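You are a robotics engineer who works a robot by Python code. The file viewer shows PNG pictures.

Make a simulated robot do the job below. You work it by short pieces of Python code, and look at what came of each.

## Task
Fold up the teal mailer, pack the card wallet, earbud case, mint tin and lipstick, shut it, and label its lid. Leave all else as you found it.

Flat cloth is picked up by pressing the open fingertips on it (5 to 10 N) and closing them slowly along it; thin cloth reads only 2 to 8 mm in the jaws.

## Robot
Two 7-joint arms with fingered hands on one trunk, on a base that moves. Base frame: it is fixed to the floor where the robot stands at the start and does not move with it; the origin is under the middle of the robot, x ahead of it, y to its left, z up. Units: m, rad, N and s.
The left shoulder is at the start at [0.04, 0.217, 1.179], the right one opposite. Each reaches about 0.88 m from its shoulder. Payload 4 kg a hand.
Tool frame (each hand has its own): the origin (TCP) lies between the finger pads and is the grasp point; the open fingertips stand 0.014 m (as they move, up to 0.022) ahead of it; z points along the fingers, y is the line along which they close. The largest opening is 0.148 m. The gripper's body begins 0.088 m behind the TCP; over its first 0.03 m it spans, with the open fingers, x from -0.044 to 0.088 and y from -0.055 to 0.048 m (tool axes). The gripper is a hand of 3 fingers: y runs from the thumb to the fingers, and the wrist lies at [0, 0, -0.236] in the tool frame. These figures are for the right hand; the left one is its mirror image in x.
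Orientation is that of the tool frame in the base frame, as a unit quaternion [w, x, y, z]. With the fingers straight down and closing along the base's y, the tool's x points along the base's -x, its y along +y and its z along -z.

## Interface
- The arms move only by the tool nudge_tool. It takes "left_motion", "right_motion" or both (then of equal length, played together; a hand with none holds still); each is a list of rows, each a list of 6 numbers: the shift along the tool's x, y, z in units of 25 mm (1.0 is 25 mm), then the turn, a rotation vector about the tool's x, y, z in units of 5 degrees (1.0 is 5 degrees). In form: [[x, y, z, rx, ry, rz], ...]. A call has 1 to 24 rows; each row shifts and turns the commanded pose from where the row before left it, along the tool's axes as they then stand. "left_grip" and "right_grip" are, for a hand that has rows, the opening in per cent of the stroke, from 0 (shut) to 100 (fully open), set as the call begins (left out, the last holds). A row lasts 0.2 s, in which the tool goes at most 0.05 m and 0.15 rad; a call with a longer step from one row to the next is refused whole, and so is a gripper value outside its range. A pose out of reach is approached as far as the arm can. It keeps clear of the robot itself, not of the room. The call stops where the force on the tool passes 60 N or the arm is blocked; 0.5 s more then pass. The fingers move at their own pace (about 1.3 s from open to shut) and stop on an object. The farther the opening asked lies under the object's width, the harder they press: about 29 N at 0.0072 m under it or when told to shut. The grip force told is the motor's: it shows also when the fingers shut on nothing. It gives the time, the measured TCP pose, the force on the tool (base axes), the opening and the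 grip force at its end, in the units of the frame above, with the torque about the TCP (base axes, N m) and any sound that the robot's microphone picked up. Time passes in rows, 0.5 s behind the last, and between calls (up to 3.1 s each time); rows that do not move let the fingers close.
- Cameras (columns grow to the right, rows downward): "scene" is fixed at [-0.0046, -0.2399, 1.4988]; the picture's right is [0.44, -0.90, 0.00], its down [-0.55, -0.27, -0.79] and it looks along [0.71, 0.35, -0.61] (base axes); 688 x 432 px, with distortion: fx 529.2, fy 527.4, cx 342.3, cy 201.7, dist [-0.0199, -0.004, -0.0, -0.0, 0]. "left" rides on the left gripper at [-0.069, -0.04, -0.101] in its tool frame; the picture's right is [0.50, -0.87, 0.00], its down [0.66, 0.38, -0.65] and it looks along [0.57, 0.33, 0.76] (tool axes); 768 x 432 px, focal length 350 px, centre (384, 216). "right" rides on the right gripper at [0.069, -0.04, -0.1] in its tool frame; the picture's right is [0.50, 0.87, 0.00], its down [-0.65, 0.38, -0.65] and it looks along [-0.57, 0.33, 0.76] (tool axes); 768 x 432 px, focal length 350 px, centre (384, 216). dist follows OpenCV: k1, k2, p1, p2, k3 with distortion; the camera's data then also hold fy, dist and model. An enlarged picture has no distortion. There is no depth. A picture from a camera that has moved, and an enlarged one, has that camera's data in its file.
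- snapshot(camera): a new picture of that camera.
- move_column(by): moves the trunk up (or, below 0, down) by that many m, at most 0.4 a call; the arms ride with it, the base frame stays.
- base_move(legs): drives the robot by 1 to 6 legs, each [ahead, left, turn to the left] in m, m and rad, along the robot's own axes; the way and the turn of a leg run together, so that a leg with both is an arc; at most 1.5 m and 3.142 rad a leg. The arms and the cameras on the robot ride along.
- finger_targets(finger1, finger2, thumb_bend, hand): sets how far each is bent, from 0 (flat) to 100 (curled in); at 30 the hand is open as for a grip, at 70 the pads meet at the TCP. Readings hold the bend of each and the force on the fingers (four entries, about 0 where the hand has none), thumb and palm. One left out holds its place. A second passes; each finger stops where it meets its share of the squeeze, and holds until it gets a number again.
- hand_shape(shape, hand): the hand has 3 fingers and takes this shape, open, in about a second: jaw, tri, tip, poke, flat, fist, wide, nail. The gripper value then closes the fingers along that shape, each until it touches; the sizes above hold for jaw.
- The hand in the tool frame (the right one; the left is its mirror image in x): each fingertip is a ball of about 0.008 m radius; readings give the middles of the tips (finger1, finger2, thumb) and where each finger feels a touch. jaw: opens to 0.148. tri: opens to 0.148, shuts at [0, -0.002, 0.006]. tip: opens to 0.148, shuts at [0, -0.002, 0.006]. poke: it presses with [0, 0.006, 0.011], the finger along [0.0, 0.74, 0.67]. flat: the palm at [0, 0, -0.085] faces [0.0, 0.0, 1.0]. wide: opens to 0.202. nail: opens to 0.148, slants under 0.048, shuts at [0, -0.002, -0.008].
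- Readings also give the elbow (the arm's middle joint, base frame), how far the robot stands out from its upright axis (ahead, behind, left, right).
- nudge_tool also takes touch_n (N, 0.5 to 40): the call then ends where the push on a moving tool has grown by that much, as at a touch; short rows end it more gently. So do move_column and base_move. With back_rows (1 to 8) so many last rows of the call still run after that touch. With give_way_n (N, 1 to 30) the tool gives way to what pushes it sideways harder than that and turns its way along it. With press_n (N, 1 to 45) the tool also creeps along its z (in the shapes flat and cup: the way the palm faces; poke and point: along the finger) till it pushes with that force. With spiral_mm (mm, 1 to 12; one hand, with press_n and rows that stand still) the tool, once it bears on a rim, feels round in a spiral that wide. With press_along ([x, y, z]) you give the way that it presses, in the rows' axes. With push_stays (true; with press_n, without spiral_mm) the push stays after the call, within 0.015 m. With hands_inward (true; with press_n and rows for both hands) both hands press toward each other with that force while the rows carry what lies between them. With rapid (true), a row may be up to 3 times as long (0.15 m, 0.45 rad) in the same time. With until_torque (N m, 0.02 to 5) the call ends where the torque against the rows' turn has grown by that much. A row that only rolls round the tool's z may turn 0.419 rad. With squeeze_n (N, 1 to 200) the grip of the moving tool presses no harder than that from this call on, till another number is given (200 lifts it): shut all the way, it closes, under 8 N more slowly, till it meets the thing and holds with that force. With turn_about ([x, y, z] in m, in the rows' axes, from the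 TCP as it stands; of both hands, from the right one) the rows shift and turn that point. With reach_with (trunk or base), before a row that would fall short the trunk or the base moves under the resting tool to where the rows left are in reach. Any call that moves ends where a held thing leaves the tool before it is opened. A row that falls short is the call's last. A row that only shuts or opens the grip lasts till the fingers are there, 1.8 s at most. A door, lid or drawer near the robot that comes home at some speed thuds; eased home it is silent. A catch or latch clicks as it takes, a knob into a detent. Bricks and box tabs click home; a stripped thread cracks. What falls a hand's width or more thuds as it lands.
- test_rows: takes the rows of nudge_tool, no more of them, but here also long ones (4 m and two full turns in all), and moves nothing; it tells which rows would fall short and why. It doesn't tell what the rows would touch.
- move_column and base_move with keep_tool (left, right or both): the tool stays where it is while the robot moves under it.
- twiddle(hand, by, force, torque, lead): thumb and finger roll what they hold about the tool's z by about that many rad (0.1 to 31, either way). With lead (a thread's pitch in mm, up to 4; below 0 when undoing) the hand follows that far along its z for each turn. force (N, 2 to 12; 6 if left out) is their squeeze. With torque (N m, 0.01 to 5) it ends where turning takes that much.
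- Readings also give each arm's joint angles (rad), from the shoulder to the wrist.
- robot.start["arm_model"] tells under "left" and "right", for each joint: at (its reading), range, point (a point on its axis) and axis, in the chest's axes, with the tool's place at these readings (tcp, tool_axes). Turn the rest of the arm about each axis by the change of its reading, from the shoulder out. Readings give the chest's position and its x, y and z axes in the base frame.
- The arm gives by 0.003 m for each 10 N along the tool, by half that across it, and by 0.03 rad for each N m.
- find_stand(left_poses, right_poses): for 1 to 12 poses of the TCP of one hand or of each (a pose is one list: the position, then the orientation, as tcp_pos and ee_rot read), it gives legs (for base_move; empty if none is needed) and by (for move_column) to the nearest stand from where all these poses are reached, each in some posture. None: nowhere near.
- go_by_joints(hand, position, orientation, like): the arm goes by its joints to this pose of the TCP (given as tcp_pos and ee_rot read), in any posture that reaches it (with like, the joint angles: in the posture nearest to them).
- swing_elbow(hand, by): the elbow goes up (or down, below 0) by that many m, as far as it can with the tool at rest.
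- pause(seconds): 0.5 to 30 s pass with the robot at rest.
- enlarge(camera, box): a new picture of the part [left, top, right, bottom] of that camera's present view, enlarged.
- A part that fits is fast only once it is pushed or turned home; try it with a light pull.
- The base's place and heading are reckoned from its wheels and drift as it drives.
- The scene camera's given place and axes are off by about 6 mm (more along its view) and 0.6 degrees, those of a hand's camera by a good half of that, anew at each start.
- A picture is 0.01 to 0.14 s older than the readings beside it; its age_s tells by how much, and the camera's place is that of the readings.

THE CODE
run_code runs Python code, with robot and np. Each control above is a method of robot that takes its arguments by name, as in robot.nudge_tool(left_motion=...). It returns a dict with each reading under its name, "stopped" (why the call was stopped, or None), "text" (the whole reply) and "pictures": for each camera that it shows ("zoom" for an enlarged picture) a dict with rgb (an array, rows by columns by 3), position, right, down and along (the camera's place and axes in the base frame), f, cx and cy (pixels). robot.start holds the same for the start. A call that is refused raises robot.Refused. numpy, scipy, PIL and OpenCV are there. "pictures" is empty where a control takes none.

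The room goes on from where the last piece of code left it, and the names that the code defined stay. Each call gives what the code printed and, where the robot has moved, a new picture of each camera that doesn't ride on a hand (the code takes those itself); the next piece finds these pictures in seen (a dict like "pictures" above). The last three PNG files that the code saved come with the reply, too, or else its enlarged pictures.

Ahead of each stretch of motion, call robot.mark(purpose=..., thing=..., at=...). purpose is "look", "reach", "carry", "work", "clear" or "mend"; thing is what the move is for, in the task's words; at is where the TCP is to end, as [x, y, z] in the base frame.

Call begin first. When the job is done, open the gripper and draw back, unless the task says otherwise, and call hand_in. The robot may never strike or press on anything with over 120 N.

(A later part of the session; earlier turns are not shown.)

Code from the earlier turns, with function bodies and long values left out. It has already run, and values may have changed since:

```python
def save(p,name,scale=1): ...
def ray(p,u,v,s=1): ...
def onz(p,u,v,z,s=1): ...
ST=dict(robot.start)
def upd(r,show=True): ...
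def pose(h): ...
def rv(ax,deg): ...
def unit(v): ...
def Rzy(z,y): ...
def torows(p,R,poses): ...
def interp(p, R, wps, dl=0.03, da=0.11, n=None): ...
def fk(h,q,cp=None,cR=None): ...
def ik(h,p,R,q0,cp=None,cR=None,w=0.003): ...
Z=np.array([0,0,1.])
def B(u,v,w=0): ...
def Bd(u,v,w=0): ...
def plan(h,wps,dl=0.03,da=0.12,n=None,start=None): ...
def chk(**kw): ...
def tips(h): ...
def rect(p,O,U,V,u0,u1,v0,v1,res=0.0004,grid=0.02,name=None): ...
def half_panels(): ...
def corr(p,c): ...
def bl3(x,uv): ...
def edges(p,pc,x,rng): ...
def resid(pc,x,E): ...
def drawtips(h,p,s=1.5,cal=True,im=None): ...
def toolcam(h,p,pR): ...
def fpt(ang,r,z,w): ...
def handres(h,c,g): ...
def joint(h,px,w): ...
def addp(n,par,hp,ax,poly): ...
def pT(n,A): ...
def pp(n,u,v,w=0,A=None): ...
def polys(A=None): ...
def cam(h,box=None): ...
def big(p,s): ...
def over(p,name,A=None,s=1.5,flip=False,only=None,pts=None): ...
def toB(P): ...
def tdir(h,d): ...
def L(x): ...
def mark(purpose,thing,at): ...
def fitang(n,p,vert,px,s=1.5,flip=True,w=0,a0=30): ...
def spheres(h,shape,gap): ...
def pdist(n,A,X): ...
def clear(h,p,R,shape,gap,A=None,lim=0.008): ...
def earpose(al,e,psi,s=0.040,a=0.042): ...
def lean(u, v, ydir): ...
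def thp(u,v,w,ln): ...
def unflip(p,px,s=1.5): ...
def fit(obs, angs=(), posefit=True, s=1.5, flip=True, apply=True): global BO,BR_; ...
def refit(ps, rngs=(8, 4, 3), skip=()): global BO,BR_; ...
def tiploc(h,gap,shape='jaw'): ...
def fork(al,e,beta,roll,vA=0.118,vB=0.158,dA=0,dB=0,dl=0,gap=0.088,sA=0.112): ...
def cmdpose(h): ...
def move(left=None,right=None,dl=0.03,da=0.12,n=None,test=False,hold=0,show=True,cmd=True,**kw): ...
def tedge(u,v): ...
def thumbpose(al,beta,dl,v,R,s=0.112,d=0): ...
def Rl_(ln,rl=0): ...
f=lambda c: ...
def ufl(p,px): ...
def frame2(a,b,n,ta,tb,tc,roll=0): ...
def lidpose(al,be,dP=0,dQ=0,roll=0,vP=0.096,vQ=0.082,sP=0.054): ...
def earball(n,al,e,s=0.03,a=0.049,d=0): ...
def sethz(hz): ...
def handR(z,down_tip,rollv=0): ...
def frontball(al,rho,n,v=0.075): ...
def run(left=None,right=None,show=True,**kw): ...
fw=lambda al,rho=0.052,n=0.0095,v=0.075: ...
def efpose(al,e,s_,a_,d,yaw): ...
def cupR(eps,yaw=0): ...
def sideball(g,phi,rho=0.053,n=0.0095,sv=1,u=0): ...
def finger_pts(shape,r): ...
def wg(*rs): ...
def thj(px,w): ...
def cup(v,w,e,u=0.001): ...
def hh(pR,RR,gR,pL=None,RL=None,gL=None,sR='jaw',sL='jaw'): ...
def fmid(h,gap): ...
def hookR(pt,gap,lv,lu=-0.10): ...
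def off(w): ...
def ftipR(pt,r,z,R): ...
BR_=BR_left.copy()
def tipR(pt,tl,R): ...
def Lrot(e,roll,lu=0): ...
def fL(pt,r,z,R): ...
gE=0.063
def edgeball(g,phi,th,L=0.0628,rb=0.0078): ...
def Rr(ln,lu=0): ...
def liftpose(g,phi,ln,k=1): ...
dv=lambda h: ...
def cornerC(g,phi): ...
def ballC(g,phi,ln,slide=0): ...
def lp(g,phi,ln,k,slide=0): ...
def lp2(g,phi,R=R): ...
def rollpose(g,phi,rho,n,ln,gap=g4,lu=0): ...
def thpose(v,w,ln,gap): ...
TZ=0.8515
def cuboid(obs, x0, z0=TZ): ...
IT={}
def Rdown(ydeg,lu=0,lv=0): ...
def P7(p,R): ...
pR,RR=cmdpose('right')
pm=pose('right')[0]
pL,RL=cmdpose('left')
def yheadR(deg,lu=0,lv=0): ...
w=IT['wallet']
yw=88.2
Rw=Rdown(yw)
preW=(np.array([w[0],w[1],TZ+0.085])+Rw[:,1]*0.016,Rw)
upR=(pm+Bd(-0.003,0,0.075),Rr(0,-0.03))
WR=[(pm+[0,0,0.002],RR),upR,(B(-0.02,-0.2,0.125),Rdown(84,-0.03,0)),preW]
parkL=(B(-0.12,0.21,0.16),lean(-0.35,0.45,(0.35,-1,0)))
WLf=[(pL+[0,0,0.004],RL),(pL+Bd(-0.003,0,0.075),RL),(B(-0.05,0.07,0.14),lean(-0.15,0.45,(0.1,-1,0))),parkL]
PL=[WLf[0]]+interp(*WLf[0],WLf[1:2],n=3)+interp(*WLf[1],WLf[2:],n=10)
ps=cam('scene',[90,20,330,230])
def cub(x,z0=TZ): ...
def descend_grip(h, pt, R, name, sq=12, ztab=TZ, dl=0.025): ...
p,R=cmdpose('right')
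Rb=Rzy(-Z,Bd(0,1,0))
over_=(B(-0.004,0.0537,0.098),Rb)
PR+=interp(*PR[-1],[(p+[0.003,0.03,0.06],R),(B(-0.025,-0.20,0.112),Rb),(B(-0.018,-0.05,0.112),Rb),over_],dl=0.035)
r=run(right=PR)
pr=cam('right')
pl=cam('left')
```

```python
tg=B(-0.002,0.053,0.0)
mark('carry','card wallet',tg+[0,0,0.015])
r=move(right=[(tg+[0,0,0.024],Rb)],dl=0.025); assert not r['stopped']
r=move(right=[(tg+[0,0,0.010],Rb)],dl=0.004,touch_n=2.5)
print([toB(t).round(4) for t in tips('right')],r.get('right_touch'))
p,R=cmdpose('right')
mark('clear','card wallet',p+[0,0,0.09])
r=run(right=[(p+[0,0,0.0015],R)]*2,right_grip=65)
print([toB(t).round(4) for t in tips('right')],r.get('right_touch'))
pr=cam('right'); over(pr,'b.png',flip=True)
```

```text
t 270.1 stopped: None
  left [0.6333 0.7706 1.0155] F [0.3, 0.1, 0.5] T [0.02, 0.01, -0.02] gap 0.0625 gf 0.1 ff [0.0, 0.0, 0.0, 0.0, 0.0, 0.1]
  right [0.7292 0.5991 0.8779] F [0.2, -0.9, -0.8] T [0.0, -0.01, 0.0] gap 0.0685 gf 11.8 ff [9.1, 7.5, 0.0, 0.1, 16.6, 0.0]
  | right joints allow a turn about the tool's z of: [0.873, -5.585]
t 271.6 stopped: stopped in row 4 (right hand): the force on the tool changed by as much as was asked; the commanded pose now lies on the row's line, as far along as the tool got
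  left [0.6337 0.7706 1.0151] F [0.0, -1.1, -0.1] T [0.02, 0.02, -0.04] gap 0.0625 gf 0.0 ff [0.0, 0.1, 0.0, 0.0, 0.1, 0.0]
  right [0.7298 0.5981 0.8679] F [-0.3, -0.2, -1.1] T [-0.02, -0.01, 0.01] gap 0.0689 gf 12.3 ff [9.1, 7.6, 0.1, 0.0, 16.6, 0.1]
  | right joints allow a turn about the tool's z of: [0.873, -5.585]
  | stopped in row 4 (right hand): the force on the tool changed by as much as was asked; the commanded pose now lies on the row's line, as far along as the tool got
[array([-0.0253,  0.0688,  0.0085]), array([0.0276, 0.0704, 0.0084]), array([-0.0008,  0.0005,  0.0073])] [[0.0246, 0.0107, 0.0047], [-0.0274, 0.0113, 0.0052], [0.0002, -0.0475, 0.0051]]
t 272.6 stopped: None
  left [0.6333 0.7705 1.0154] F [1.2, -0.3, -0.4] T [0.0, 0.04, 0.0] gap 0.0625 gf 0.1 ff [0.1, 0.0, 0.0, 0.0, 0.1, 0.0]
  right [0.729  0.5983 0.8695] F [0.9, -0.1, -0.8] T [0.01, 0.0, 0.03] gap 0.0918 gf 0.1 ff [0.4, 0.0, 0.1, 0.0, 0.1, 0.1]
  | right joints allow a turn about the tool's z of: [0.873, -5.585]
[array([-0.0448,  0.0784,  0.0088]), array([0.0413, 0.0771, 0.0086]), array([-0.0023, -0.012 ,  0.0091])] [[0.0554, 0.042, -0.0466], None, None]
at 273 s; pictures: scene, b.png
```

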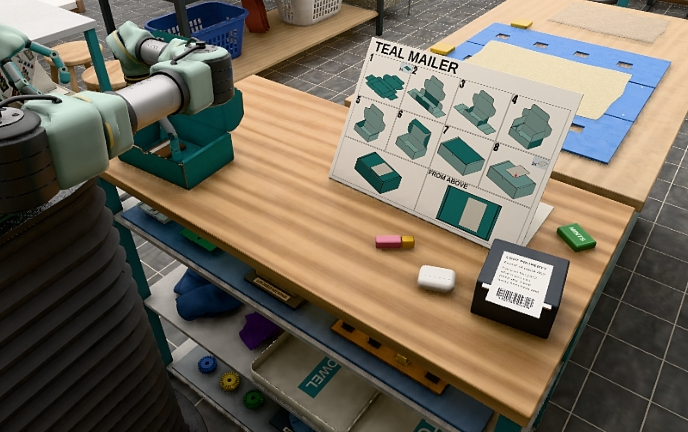

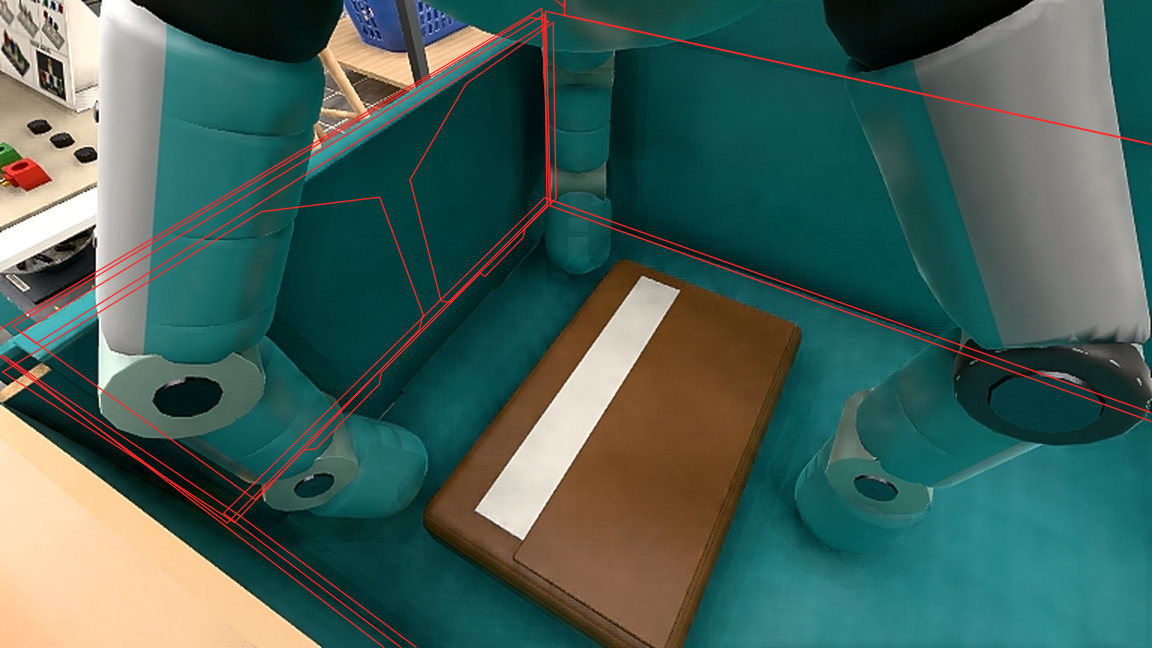

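```python
e=IT['ear']; Re_=Rdown(e[2])
preE=(np.array([e[0],e[1],TZ+0.085])+Re_[:,1]*0.012,Re_)
p,R=cmdpose('right')
W=[(p+Bd(0,-0.003,0.02),R),(p+Bd(-0.004,-0.008,0.078),R),(B(-0.03,-0.06,0.11),Rdown(76)),(B(-0.04,-0.2,0.11),Rdown(60)),preE]
PR=interp(p,R,W[:2],dl=0.022)+interp(*W[1],W[2:],dl=0.042,da=0.12); print(len(PR))
print(robot.test_rows(right_motion=torows(p,R,PR))['text'])
r=run(right=PR[:4]); assert not r['stopped']
mark('reach','earbud case',preE[0]-[0,0,0.07])
r=run(right=PR[4:],right_grip=52)
pr=cam('right'); over(pr,'b.png',flip=True,pts=np.r_[cub(IT['ear']),cub(IT['lip']),cub(IT['disp'])])
ps=cam('scene',[90,20,330,230]); over(ps,'a.png'); pl=cam('left',[130,100,420,300]); over(pl,'c.png',flip=True)
```

```text
21
every row is in reach
right fingertips at the last pose, as now bent (base frame): [[0.643, -0.049, 0.928], [0.659, -0.143, 0.928], [0.563, -0.112, 0.928]]
t 274.2 stopped: None
  left [0.6333 0.7707 1.0154] F [0.4, 0.0, 0.4] T [0.02, 0.0, -0.02] gap 0.0625 gf 0.1 ff [0.0, 0.0, 0.0, 0.0, 0.0, 0.1]
  right [0.7235 0.592  0.9483] F [-0.8, -0.4, 0.6] T [-0.04, 0.04, 0.01] gap 0.097 gf 0.0 ff [0.0, 0.0, 0.0, 0.0, 0.0, 0.0]
  | right joints allow a turn about the tool's z of: [0.873, -5.585]
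t 278.2 stopped: None
  left [0.633  0.7694 1.0154] F [0.5, -0.6, -0.2] T [-0.01, 0.02, 0.01] gap 0.0625 gf 0.1 ff [0.1, 0.0, 0.0, 0.1, 0.1, 0.0]
  right [ 0.624  -0.0998  0.9352] F [0.3, -0.6, 0.1] T [0.01, -0.01, -0.04] gap 0.0768 gf 0.0 ff [0.0, 0.0, 0.0, 0.0, 0.0, 0.0]
  | right joints allow a turn about the tool's z of: [0.873, -5.236]
at 278 s; pictures: scene, b.png, a.png, c.png
```

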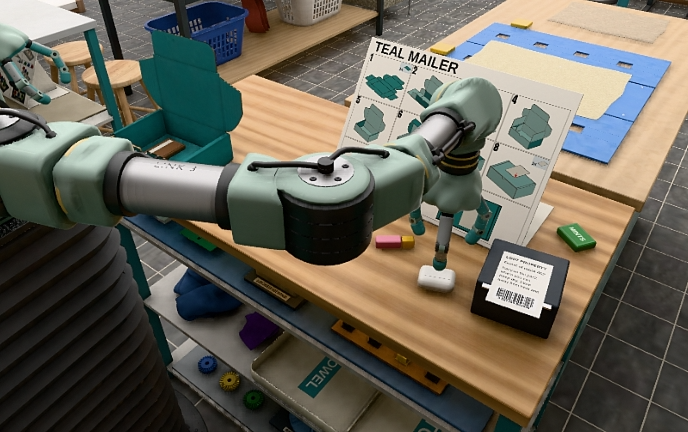

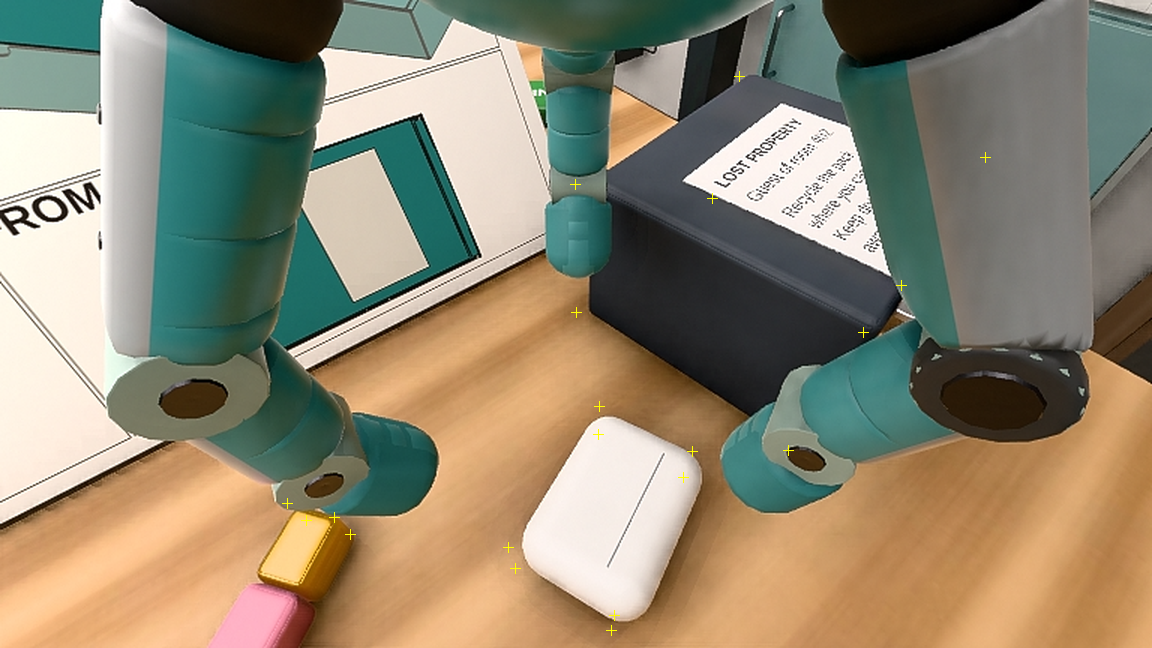

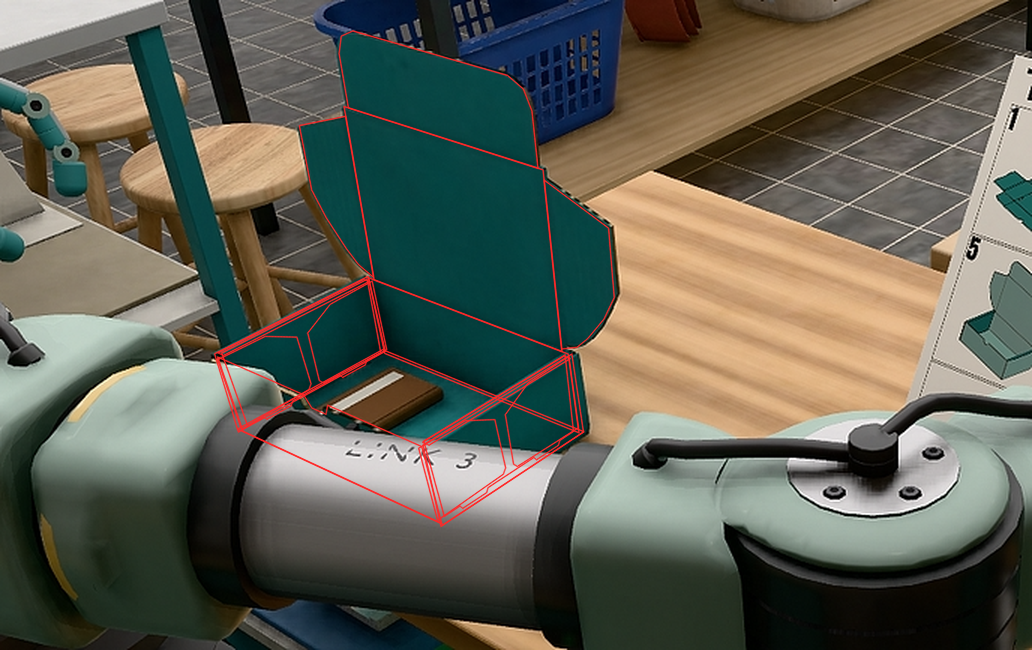

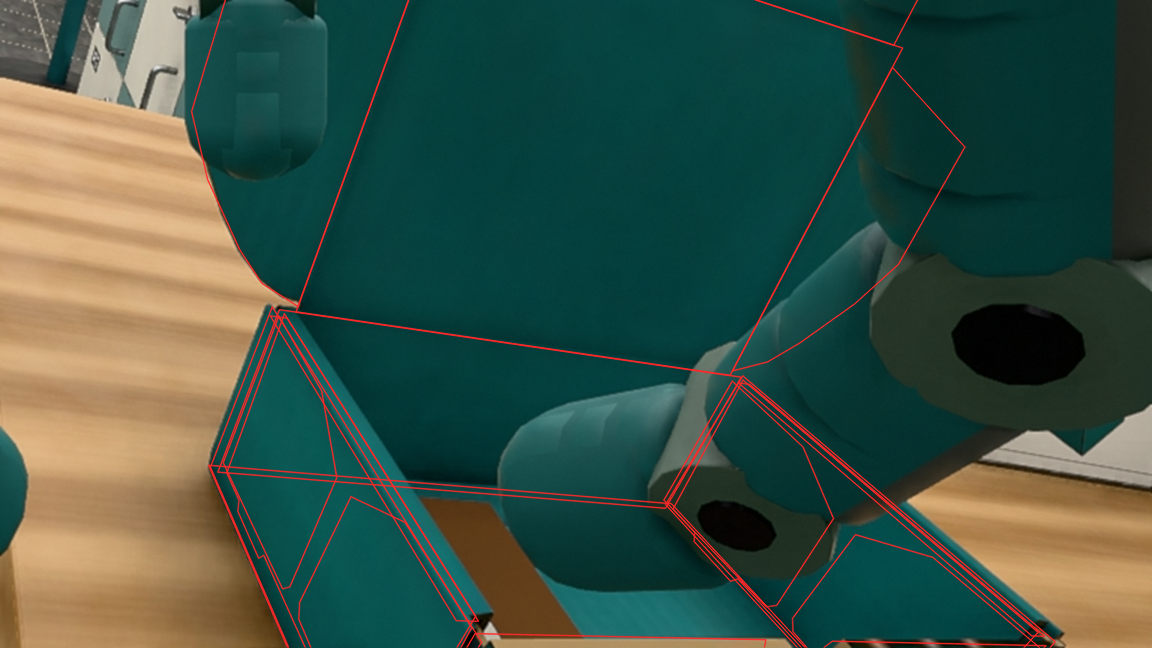

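```python
gp=preE[0]+[0.0,-0.002,0]; gp[2]=TZ+0.0175
mark('reach','earbud case',gp)
r=run(right=interp(*cmdpose('right'),[(gp+[0,0,0.012],Re_)],dl=0.025)+[(gp+[0,0,0.004],Re_),(gp,Re_)]); assert not r['stopped']
print(tips('right').round(4),r.get('right_touch'))
assert max(r['right_finger forces'])<3
r=run(right=[(gp,Re_)]*7,right_grip=0,squeeze_n=12)
print(ST['right_fingertips'],r.get('right_touch'))
pr=cam('right'); over(pr,'b.png',flip=True)
```

```text
t 280.5 stopped: None
  left [0.6329 0.7696 1.0154] F [-0.2, 0.1, 0.0] T [0.0, 0.0, -0.02] gap 0.0625 gf 0.0 ff [0.1, 0.0, 0.1, 0.0, 0.0, 0.0]
  right [ 0.6239 -0.1003  0.8703] F [0.6, 1.0, -0.8] T [-0.05, 0.01, -0.03] gap 0.0768 gf 0.1 ff [0.0, 0.0, 0.0, 0.0, 0.0, 0.0]
  | right joints allow a turn about the tool's z of: [0.698, -5.236]
[[ 0.6406 -0.057   0.8638]
 [ 0.6538 -0.1373  0.8641]
 [ 0.5784 -0.1089  0.8646]] None
t 282.4 stopped: None
  left [0.6329 0.7696 1.0154] F [0.1, -0.7, -0.3] T [-0.01, 0.0, 0.02] gap 0.0625 gf 0.0 ff [0.0, 0.0, 0.1, 0.0, 0.0, 0.1]
  right [ 0.6246 -0.0999  0.8696] F [0.2, -0.1, 1.0] T [-0.02, -0.02, 0.0] gap 0.0523 gf 0.0 ff [0.0, 0.1, 0.0, 0.1, 0.0, 0.0]
  | right joints allow a turn about the tool's z of: [0.698, -5.236]
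[[0.0335, 0.0204, 0.0058], [-0.0183, 0.0102, 0.006], [-0.0002, -0.0388, 0.006]] None
at 282 s; pictures: scene, b.png
```

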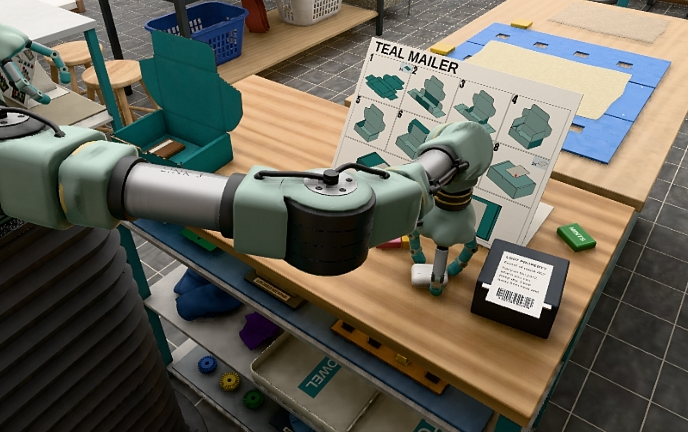

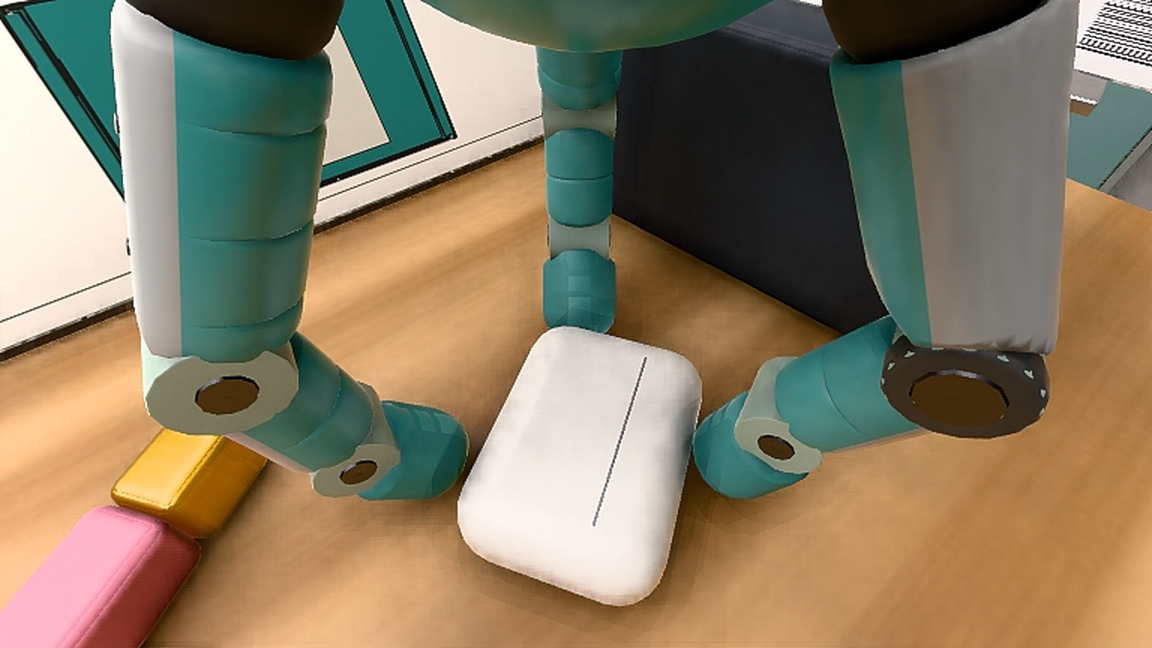

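```python
r=run(right=[(gp,Re_)]*3)
print(ST['right_fingertips'],r.get('right_touch'))
pr=cam('right'); over(pr,'b.png',flip=True)
```

```text
t 283.7 stopped: None
  left [0.6329 0.7696 1.0154] F [-0.1, -0.5, -0.7] T [0.0, 0.01, 0.0] gap 0.0625 gf 0.2 ff [0.1, 0.2, 0.0, 0.0, 0.1, 0.1]
  right [ 0.6246 -0.0999  0.8695] F [0.0, -0.7, 0.3] T [-0.02, 0.01, 0.02] gap 0.0411 gf 12.3 ff [6.7, 6.0, 0.0, 0.0, 7.4, 0.0]
  | right joints allow a turn about the tool's z of: [0.698, -5.236]
[[0.0254, 0.0161, 0.0045], [-0.0003, 0.0005, 0.002], [-0.0003, -0.0339, 0.0045]] [[0.0239, 0.0107, 0.0043], [0.0048, -0.002, 0.002], [0.0022, -0.0298, 0.0049]]
at 284 s; pictures: scene, b.png
```

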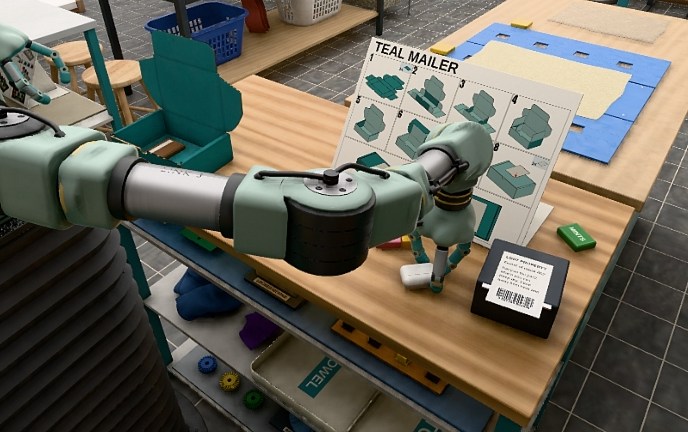

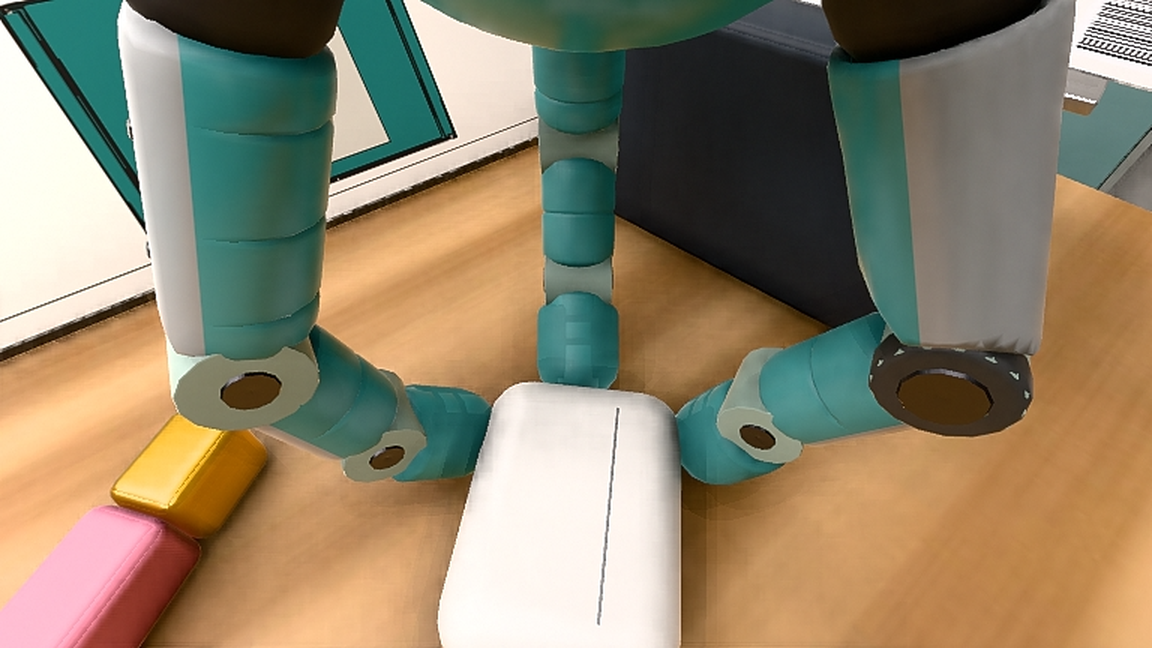

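```python
hd=np.degrees(np.arctan2(BR_[1,0],BR_[0,0]))
Rpe=Rdown(hd-90-119+360)
ce=np.array([0.0294,-0.018,0])
pe=B(0.008,-0.061,0)-Rpe@ce; print(toB(pe),clear('right',pe+[0,0,0.018],Rpe,'jaw',wg(0.038,0.02,0.042),None,0.012))
p,R=cmdpose('right')
mark('carry','earbud case',pe+[0,0,0.018])
r=run(right=[(p+[0,0,0.004],R),(p+[0,0,0.013],R),(p+[-0.002,0.002,0.03],R)])
print(ST['right_fingertips'],r.get('right_touch'))
assert not r['stopped'] and min(np.array(r['right_finger forces'])[[0,1,4]])>3
p,R=cmdpose('right')
W=[(p+[-0.005,0.04,0.05],Rdown(22)),(B(-0.035,-0.2,0.112),Rdown(118)),(B(-0.012,-0.07,0.11),Rdown(138)),(pe+Bd(-0.004,0,0.1),Rpe)]
PR=interp(p,R,W,dl=0.035,da=0.12); print(len(PR))
for q in PR[-7:]: print(clear('right',*q,'jaw',wg(0.03,0.008,0.034),None,0.012))
t=robot.test_rows(right_motion=torows(p,R,PR)); print(t['text'])
assert 'every row' in t['text']
r=run(right=PR)
print(ST['right_fingertips'],r.get('right_touch'))
pr=cam('right'); over(pr,'b.png',flip=True)
```

```text
[ 0.0065 -0.0266  0.    ] ['floor/f1.tip0 4', 'back/th.prox0 -2', 'lid/th.prox0 -3', 'table/f1.tip0 7']
t 285.0 stopped: None
  left [0.6331 0.7696 1.0153] F [-0.7, 0.6, 0.1] T [0.01, 0.01, 0.0] gap 0.0625 gf 0.0 ff [0.0, 0.0, 0.0, 0.0, 0.0, 0.0]
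  right [ 0.6225 -0.0988  0.8982] F [0.3, 0.0, 0.0] T [-0.01, 0.01, -0.01] gap 0.0398 gf 12.7 ff [7.5, 6.8, 0.0, 0.0, 8.9, 0.0]
  | right joints allow a turn about the tool's z of: [0.698, -5.236]
[[0.0254, 0.0161, 0.0045], [0.0011, -0.0001, 0.0021], [0.0003, -0.0331, 0.0044]] [[0.0242, 0.0109, 0.0034], [0.0057, -0.0027, 0.0037], [0.0016, -0.0286, 0.0054]]
21
[]
[]
[]
[]
[]
[]
['lid/th.prox0 9']
every row is in reach
right fingertips at the last pose, as now bent (base frame): [[0.696, 0.508, 0.951], [0.724, 0.518, 0.953], [0.751, 0.499, 0.95]]
t 289.8 stopped: None
  left [0.6345 0.7722 1.015 ] F [0.7, 0.0, 0.0] T [0.03, -0.01, 0.03] gap 0.0625 gf 0.0 ff [0.0, 0.0, 0.0, 0.1, 0.0, 0.0]
  right [0.7245 0.5189 0.9553] F [-0.5, 0.1, -0.4] T [0.02, -0.03, 0.0] gap 0.0391 gf 12.5 ff [9.1, 4.5, 0.1, 0.0, 10.6, 0.0]
  | right joints allow a turn about the tool's z of: [2.094, -4.363]
[[0.0264, 0.0155, 0.0058], [0.0001, -0.0005, 0.0032], [0.0006, -0.034, 0.0055]] [[0.0243, 0.0097, 0.0053], [0.0059, -0.0029, 0.0029], [0.0023, -0.0287, 0.0048]]
at 290 s; pictures: scene, b.png
```

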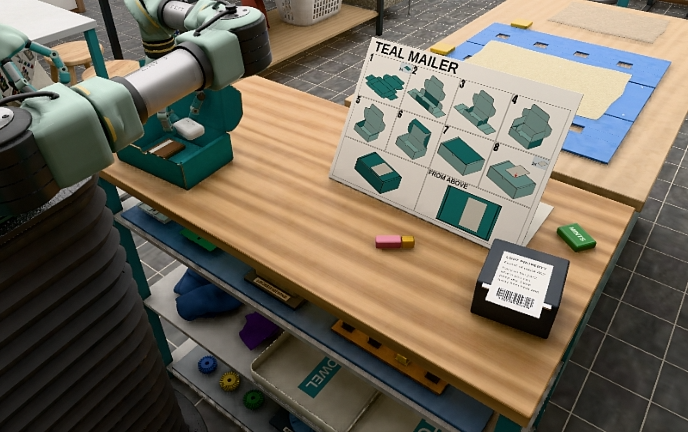

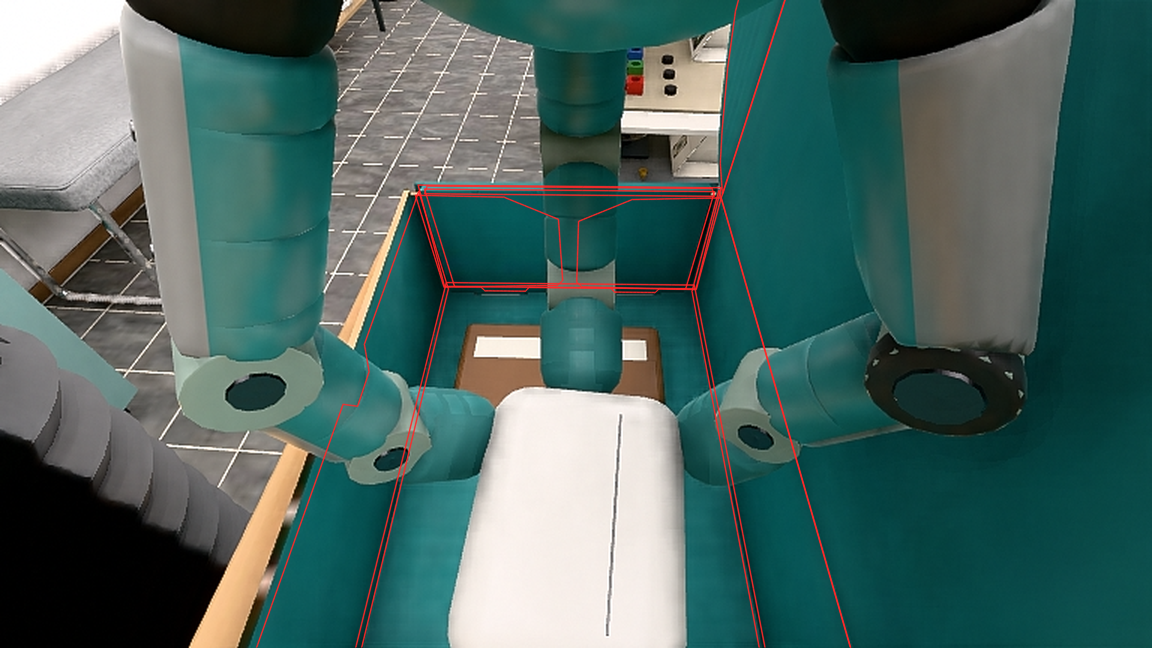

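```python
import inspect
print(pose('right'), toB(pose('right')[0]))
print(Rpe)
```

```text
(array([0.7245, 0.5189, 0.9553]), array([[-0.6043, -0.7968,  0.0009],
       [-0.7968,  0.6043,  0.0027],
       [-0.0027,  0.0009, -1.    ]])) [ 0.0049 -0.0263  0.1008]
[[-0.6002 -0.7999 -0.    ]
 [-0.7999  0.6002 -0.    ]
 [ 0.      0.     -1.    ]]
at 290 s; pictures: none, as the robot has not moved
```

```python
pl=cam('left'); pr=cam('right'); ps=robot.snapshot(camera='scene')['pictures']['scene']
over(pl,'a.png',flip=True); over(pr,'b.png',flip=True); save(ps,'c.png',1.5)
for d in [0.0,0.002,0.004]:
    print(d, clear('right',B(d,-0.027,0.018),Rpe,'jaw',0.05))
print(ST['right'] if 'right' in ST else ST.keys())
```

```text
0.0 ['floor/f1.tip0 4', 'back/th.prox0 7', 'lid/th.prox0 7', 'table/f1.tip0 7']
0.002 ['floor/f1.tip0 4', 'back/th.prox0 5', 'lid/th.prox0 5', 'table/f1.tip0 7']
0.004 ['floor/f1.tip0 4', 'back/th.prox0 3', 'lid/th.prox0 3', 'table/f1.tip0 7']
dict_keys(['stopped', 'text', 't', 'left_tcp_pos', 'left_ee_rot', 'left_contact_force', 'left_wrist_torque', 'left_finger_gap', 'left_finger_force', 'left_shape', 'left_bend', 'left_finger forces', 'left_fingertips', 'left_joint angles', 'left_elbow', 'right_tcp_pos', 'right_ee_rot', 'right_contact_force', 'right_wrist_torque', 'right_finger_gap', 'right_finger_force', 'right_shape', 'right_bend', 'right_finger forces', 'right_fingertips', 'right_joint angles', 'right_elbow', 'trunk travel left (down, up)', 'robot x, y, heading', 'stands out', 'chest position', 'chest axes', 'pictures', 'arm_model', "left joints allow a turn about the tool's z of", "right joints allow a turn about the tool's z of", 'right_touch', 'stopped in row 10 (right hand)', 'left_mean force', 'right_mean force', 'right_still pressing with',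 'left_touch', 'stopped in row 9 (left hand)', 'stopped in row 13 (left hand)', 'stopped in row 6 (left hand)', 'stopped in row 14 (right hand)', 'heard', 'stopped in row 1 (left hand)', 'stopped in row 5 (right hand)', 'left_still pressing with', 'stopped in row 7 (right hand)', 'stopped in row 4 (right hand)', 'stopped in row 9 (right hand)', 'stopped in row 8 (right hand)', 'stopped in row 3 (right hand)'])
at 290 s; pictures: a.png, b.png, c.png
```

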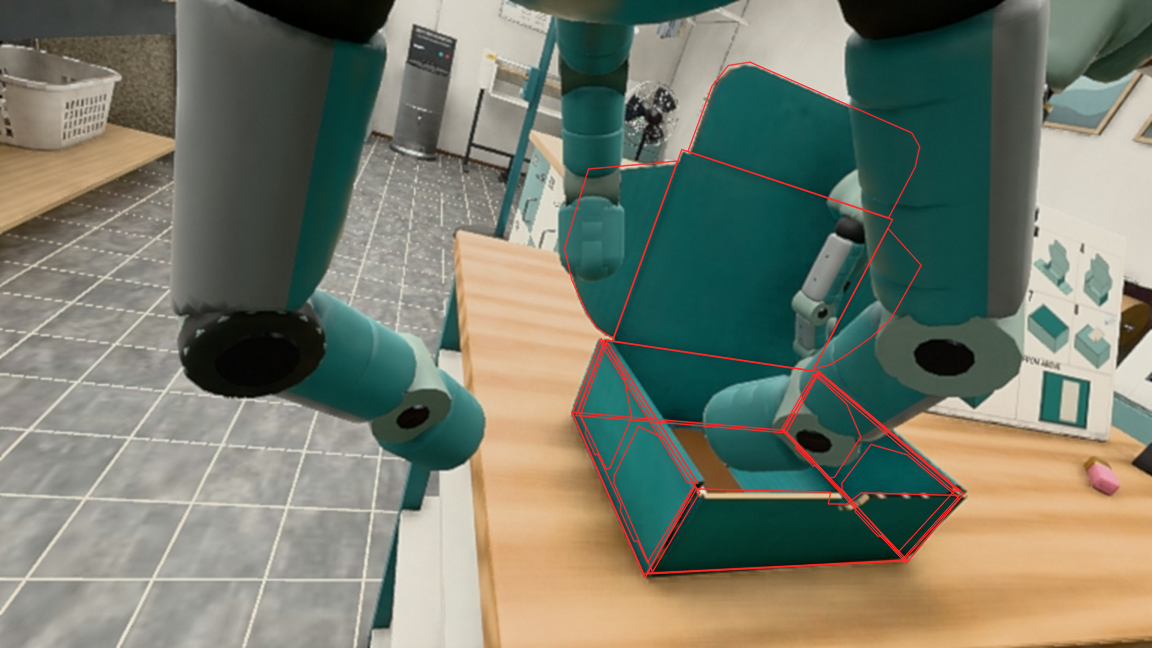

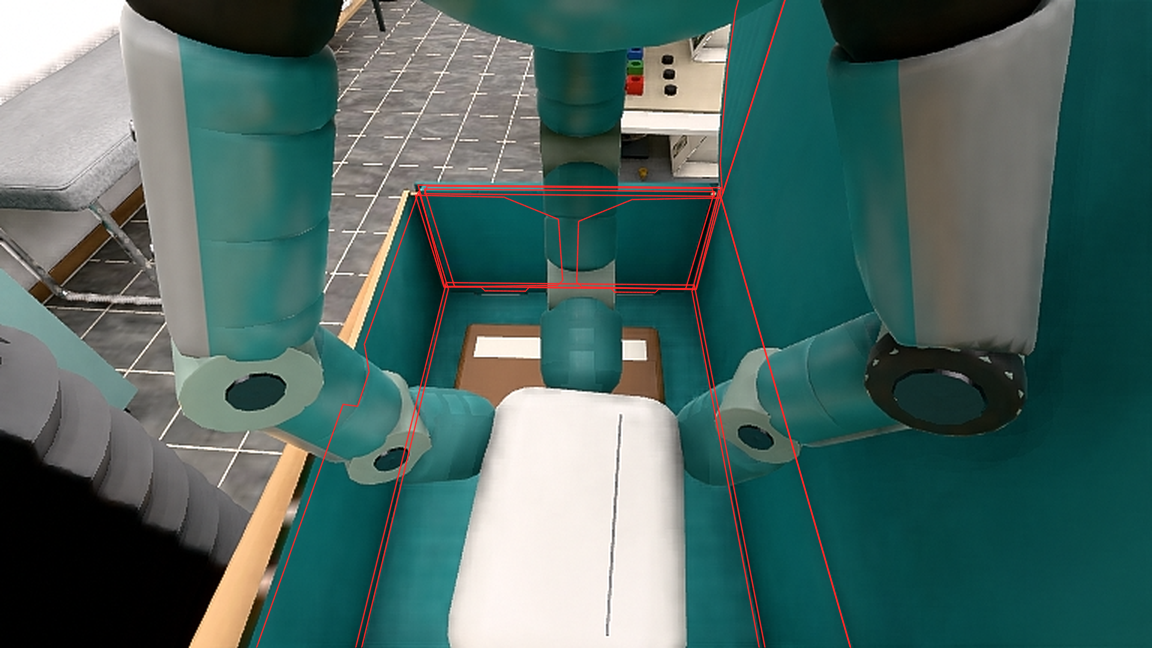

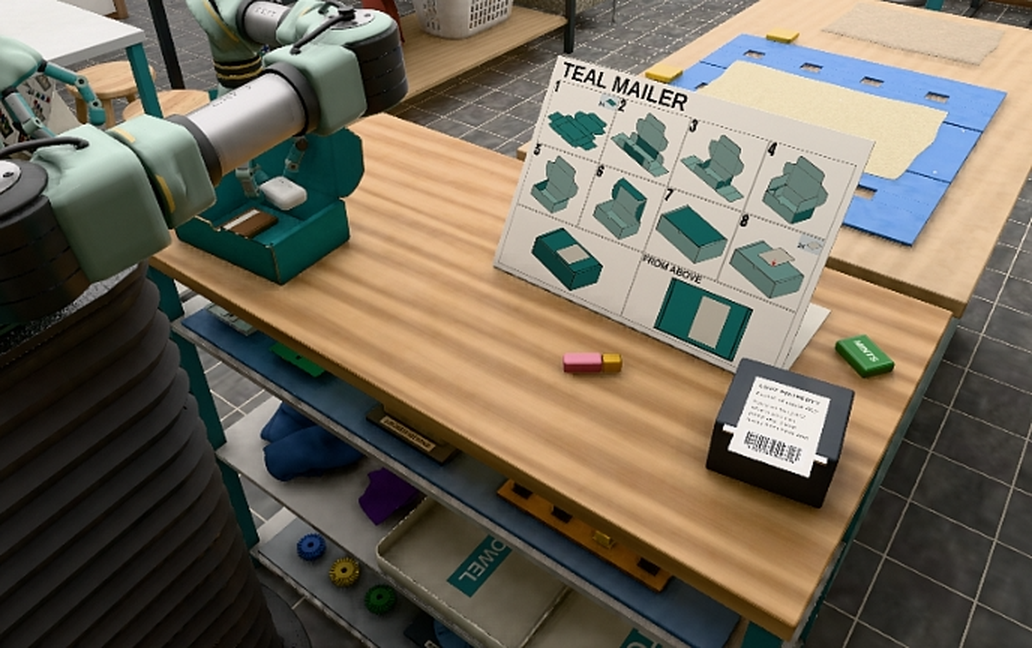

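```python
tgt=B(0.001,-0.027,0.018)
mark('carry','earbud case',tgt)
r=move(right=[(B(0.001,-0.027,0.08),Rpe),(B(0.001,-0.027,0.028),Rpe)],dl=0.02,touch_n=6) if False else move(right=[(B(0.001,-0.027,0.08),Rpe),(B(0.001,-0.027,0.028),Rpe)],dl=0.02)
print(r['stopped'],toB(pose('right')[0]))
if not r['stopped']:
    r=move(right=[(B(0.001,-0.027,0.013),Rpe)],dl=0.004,touch_n=2.5)
    print(r['stopped'],toB(pose('right')[0]))
pr=cam('right'); over(pr,'b.png',flip=True)
```

```text
t 291.9 stopped: None
  left [0.6345 0.7724 1.0149] F [-0.2, -0.1, 0.7] T [0.0, -0.02, 0.01] gap 0.0625 gf 0.0 ff [0.0, 0.1, 0.0, 0.1, 0.0, 0.1]
  right [0.72   0.5184 0.8825] F [-0.2, -0.5, 0.4] T [0.01, 0.01, -0.06] gap 0.0387 gf 12.2 ff [9.1, 3.6, 0.0, 0.0, 10.8, 0.1]
  | right joints allow a turn about the tool's z of: [1.92, -4.538]
None [ 0.0005 -0.0275  0.028 ]
t 293.5 stopped: stopped in row 4 (right hand): the force on the tool changed by as much as was asked; the commanded pose now lies on the row's line, as far along as the tool got
  left [0.6349 0.7724 1.0147] F [-0.4, 0.2, -0.1] T [0.0, 0.01, 0.01] gap 0.0625 gf 0.0 ff [0.0, 0.0, 0.0, 0.0, 0.1, 0.0]
  right [0.7199 0.5181 0.8713] F [-0.2, -0.3, 0.5] T [0.01, -0.04, 0.02] gap 0.038 gf 12.0 ff [10.6, 3.0, 0.0, 0.1, 12.0, 0.1]
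  | right joints allow a turn about the tool's z of: [1.92, -4.538]
  | stopped in row 4 (right hand): the force on the tool changed by as much as was asked; the commanded pose now lies on the row's line, as far along as the tool got
stopped in row 4 (right hand): the force on the tool changed by as much as was asked; the commanded pose now lies on the row's line, as far along as the tool got [ 0.0005 -0.0278  0.0168]
at 293 s; pictures: scene, b.png
```

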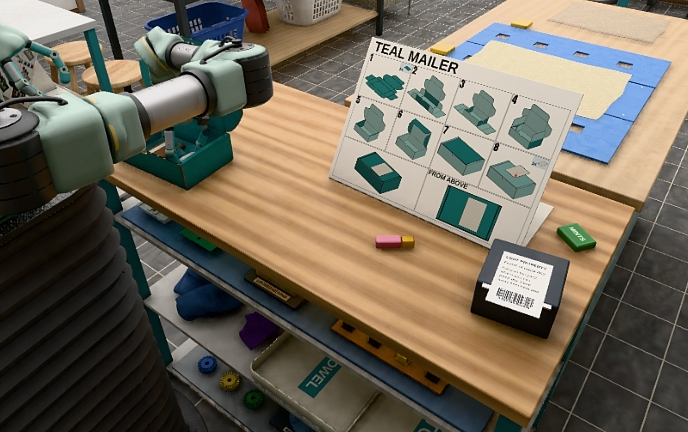

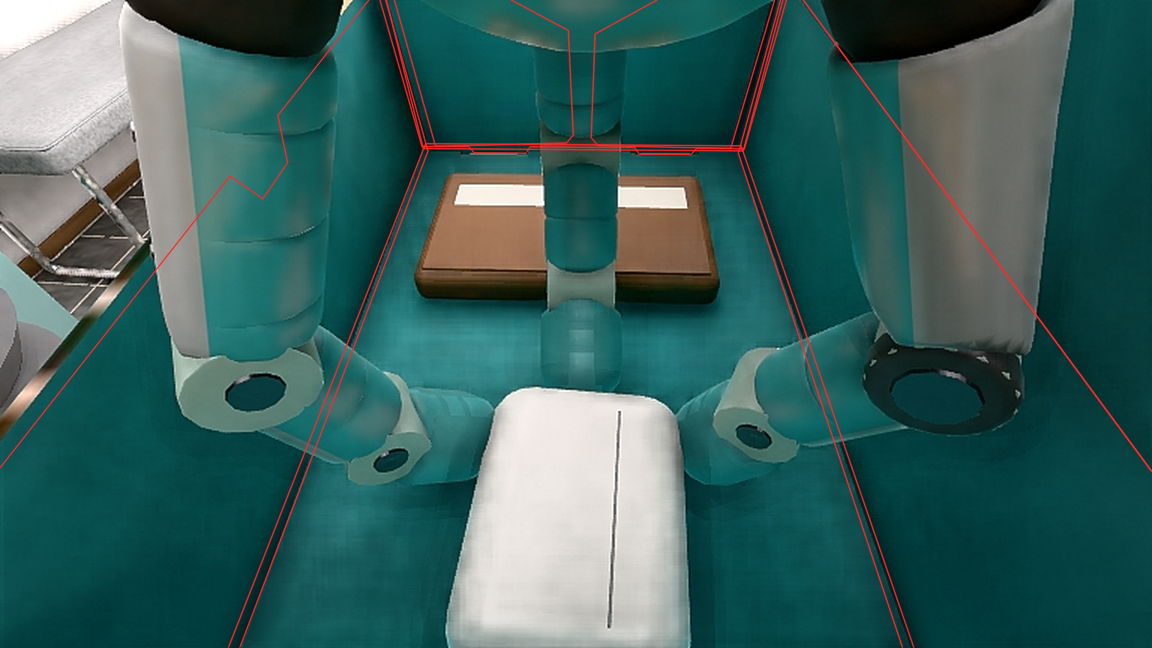

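```python
p,R=pose('right')
print([np.round(t,4) for t in tips('right')], [np.round(toB(t),4) for t in tips('right')])
print(ST['right_fingertips'], ST['right_bend'])
for g in [0.045,0.05,0.055,0.06,0.066]:
    print(g, clear('right',p,R,'jaw',g,lim=0.012), [np.round(t,4) for t in tiploc('right',g)])
print(ST['right_joint angles'], ST['left_joint angles'], ST['stands out'], ST['robot x, y, heading'], ST['trunk travel left (down, up)'])
```

```text
[array([0.6926, 0.5056, 0.8672]), array([0.7202, 0.5177, 0.8681]), array([0.7464, 0.4982, 0.8665])] [array([-0.0248, -0.0439,  0.0127]), array([ 0.0008, -0.0281,  0.0136]), array([ 0.0295, -0.0439,  0.012 ])]
[[0.0263, 0.0144, 0.0043], [0.0001, -0.0005, 0.0032], [0.0001, -0.0332, 0.0047]] [58.0, 73.0, 55.0]
0.045 ['floor/f2.tip0 3', 'front/f1.prox0 11', 'back/th.prox0 7', 'lid/th.prox0 7', 'table/f2.tip0 6'] [array([0.0264, 0.0152, 0.006 ]), array([-0.0264,  0.0152,  0.006 ]), array([ 0.    , -0.0305,  0.006 ])]
0.05 ['floor/f2.tip0 3', 'front/f1.prox0 10', 'back/th.prox0 6', 'lid/th.prox0 6', 'table/f2.tip0 6'] [array([0.0286, 0.0165, 0.006 ]), array([-0.0286,  0.0165,  0.006 ]), array([ 0.   , -0.033,  0.006])]
0.055 ['floor/f2.tip0 3', 'front/f1.prox0 9', 'back/th.prox0 5', 'lid/th.prox0 5', 'table/f2.tip0 6'] [array([0.0307, 0.0177, 0.006 ]), array([-0.0307,  0.0177,  0.006 ]), array([ 0.    , -0.0355,  0.006 ])]
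0.06 ['floor/f2.tip0 3', 'front/f1.prox0 8', 'back/th.prox0 4', 'lid/th.prox0 4', 'table/f2.tip0 6'] [array([0.0329, 0.019 , 0.006 ]), array([-0.0329,  0.019 ,  0.006 ]), array([ 0.   , -0.038,  0.006])]
0.066 ['floor/f2.tip0 3', 'front/f1.prox0 8', 'back/th.prox0 3', 'lid/th.prox0 3', 'table/f2.tip0 6'] [array([0.0355, 0.0205, 0.006 ]), array([-0.0355,  0.0205,  0.006 ]), array([ 0.   , -0.041,  0.006])]
[1.497, 0.169, -1.689, 1.588, -2.178, 1.733, 1.438] [0.909, 1.349, -0.628, 2.428, -1.963, 1.611, 2.372] [0.544, 0.276, 0.645, 0.306] [0.2433, 0.5446, -0.093] [-0.35, 0.156]
at 293 s; pictures: none, as the robot has not moved
```

```python
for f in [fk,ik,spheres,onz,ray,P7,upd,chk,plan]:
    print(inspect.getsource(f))
z=robot.enlarge(camera='scene',box=[440,60,660,290])['pictures']['zoom']; save(z,'a.png',1); zc=z
print(z['rgb'].shape)
```

```text
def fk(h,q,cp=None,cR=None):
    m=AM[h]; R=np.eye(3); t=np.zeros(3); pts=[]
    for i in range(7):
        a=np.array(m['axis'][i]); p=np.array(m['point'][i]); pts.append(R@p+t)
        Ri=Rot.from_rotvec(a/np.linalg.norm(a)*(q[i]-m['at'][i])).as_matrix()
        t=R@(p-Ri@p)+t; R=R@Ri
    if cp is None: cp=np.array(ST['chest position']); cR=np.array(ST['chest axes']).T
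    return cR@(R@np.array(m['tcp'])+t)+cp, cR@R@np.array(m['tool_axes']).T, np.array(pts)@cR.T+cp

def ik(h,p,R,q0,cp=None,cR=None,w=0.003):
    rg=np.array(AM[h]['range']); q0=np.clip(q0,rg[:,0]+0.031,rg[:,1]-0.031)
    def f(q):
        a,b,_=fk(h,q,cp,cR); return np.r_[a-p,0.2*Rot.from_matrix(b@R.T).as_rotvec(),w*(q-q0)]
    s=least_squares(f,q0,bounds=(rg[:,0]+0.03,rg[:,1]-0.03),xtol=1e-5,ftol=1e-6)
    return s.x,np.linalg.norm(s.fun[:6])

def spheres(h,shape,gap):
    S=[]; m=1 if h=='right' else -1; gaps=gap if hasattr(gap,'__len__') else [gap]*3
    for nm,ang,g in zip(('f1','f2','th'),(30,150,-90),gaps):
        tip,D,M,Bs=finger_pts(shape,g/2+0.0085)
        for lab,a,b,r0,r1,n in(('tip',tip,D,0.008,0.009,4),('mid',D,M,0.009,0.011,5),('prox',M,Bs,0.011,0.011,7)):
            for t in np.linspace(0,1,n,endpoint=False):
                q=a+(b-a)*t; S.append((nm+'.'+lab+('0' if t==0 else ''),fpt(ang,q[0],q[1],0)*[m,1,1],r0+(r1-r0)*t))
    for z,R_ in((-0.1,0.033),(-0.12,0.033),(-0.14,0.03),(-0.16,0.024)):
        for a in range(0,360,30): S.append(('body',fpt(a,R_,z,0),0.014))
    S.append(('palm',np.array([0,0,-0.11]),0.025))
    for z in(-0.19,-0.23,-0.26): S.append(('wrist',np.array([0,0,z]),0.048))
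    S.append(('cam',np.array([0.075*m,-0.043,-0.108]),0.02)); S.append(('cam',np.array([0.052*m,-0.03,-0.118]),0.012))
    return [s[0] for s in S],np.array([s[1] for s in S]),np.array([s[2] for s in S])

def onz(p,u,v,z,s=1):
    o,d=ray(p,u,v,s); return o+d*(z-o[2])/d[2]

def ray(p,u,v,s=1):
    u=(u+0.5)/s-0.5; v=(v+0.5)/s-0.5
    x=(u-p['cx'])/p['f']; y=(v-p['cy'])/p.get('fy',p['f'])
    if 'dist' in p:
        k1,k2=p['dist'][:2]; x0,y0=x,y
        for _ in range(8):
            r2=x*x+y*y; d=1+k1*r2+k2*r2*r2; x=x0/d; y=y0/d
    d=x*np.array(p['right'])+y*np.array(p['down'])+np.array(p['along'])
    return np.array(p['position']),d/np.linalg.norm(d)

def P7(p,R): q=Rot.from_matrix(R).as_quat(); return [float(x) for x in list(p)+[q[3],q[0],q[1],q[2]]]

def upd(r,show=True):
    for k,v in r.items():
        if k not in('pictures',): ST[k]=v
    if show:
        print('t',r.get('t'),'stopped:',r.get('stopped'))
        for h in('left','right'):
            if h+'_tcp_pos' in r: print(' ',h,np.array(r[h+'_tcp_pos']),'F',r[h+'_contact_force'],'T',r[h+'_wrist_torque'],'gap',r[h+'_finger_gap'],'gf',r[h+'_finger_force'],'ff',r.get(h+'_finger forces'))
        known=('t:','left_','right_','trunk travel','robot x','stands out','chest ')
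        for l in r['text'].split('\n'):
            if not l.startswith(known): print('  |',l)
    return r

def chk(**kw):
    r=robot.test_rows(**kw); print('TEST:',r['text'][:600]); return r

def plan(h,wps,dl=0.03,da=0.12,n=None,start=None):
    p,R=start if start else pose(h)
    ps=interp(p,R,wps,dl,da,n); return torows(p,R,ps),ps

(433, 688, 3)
at 293 s; pictures: a.png
```

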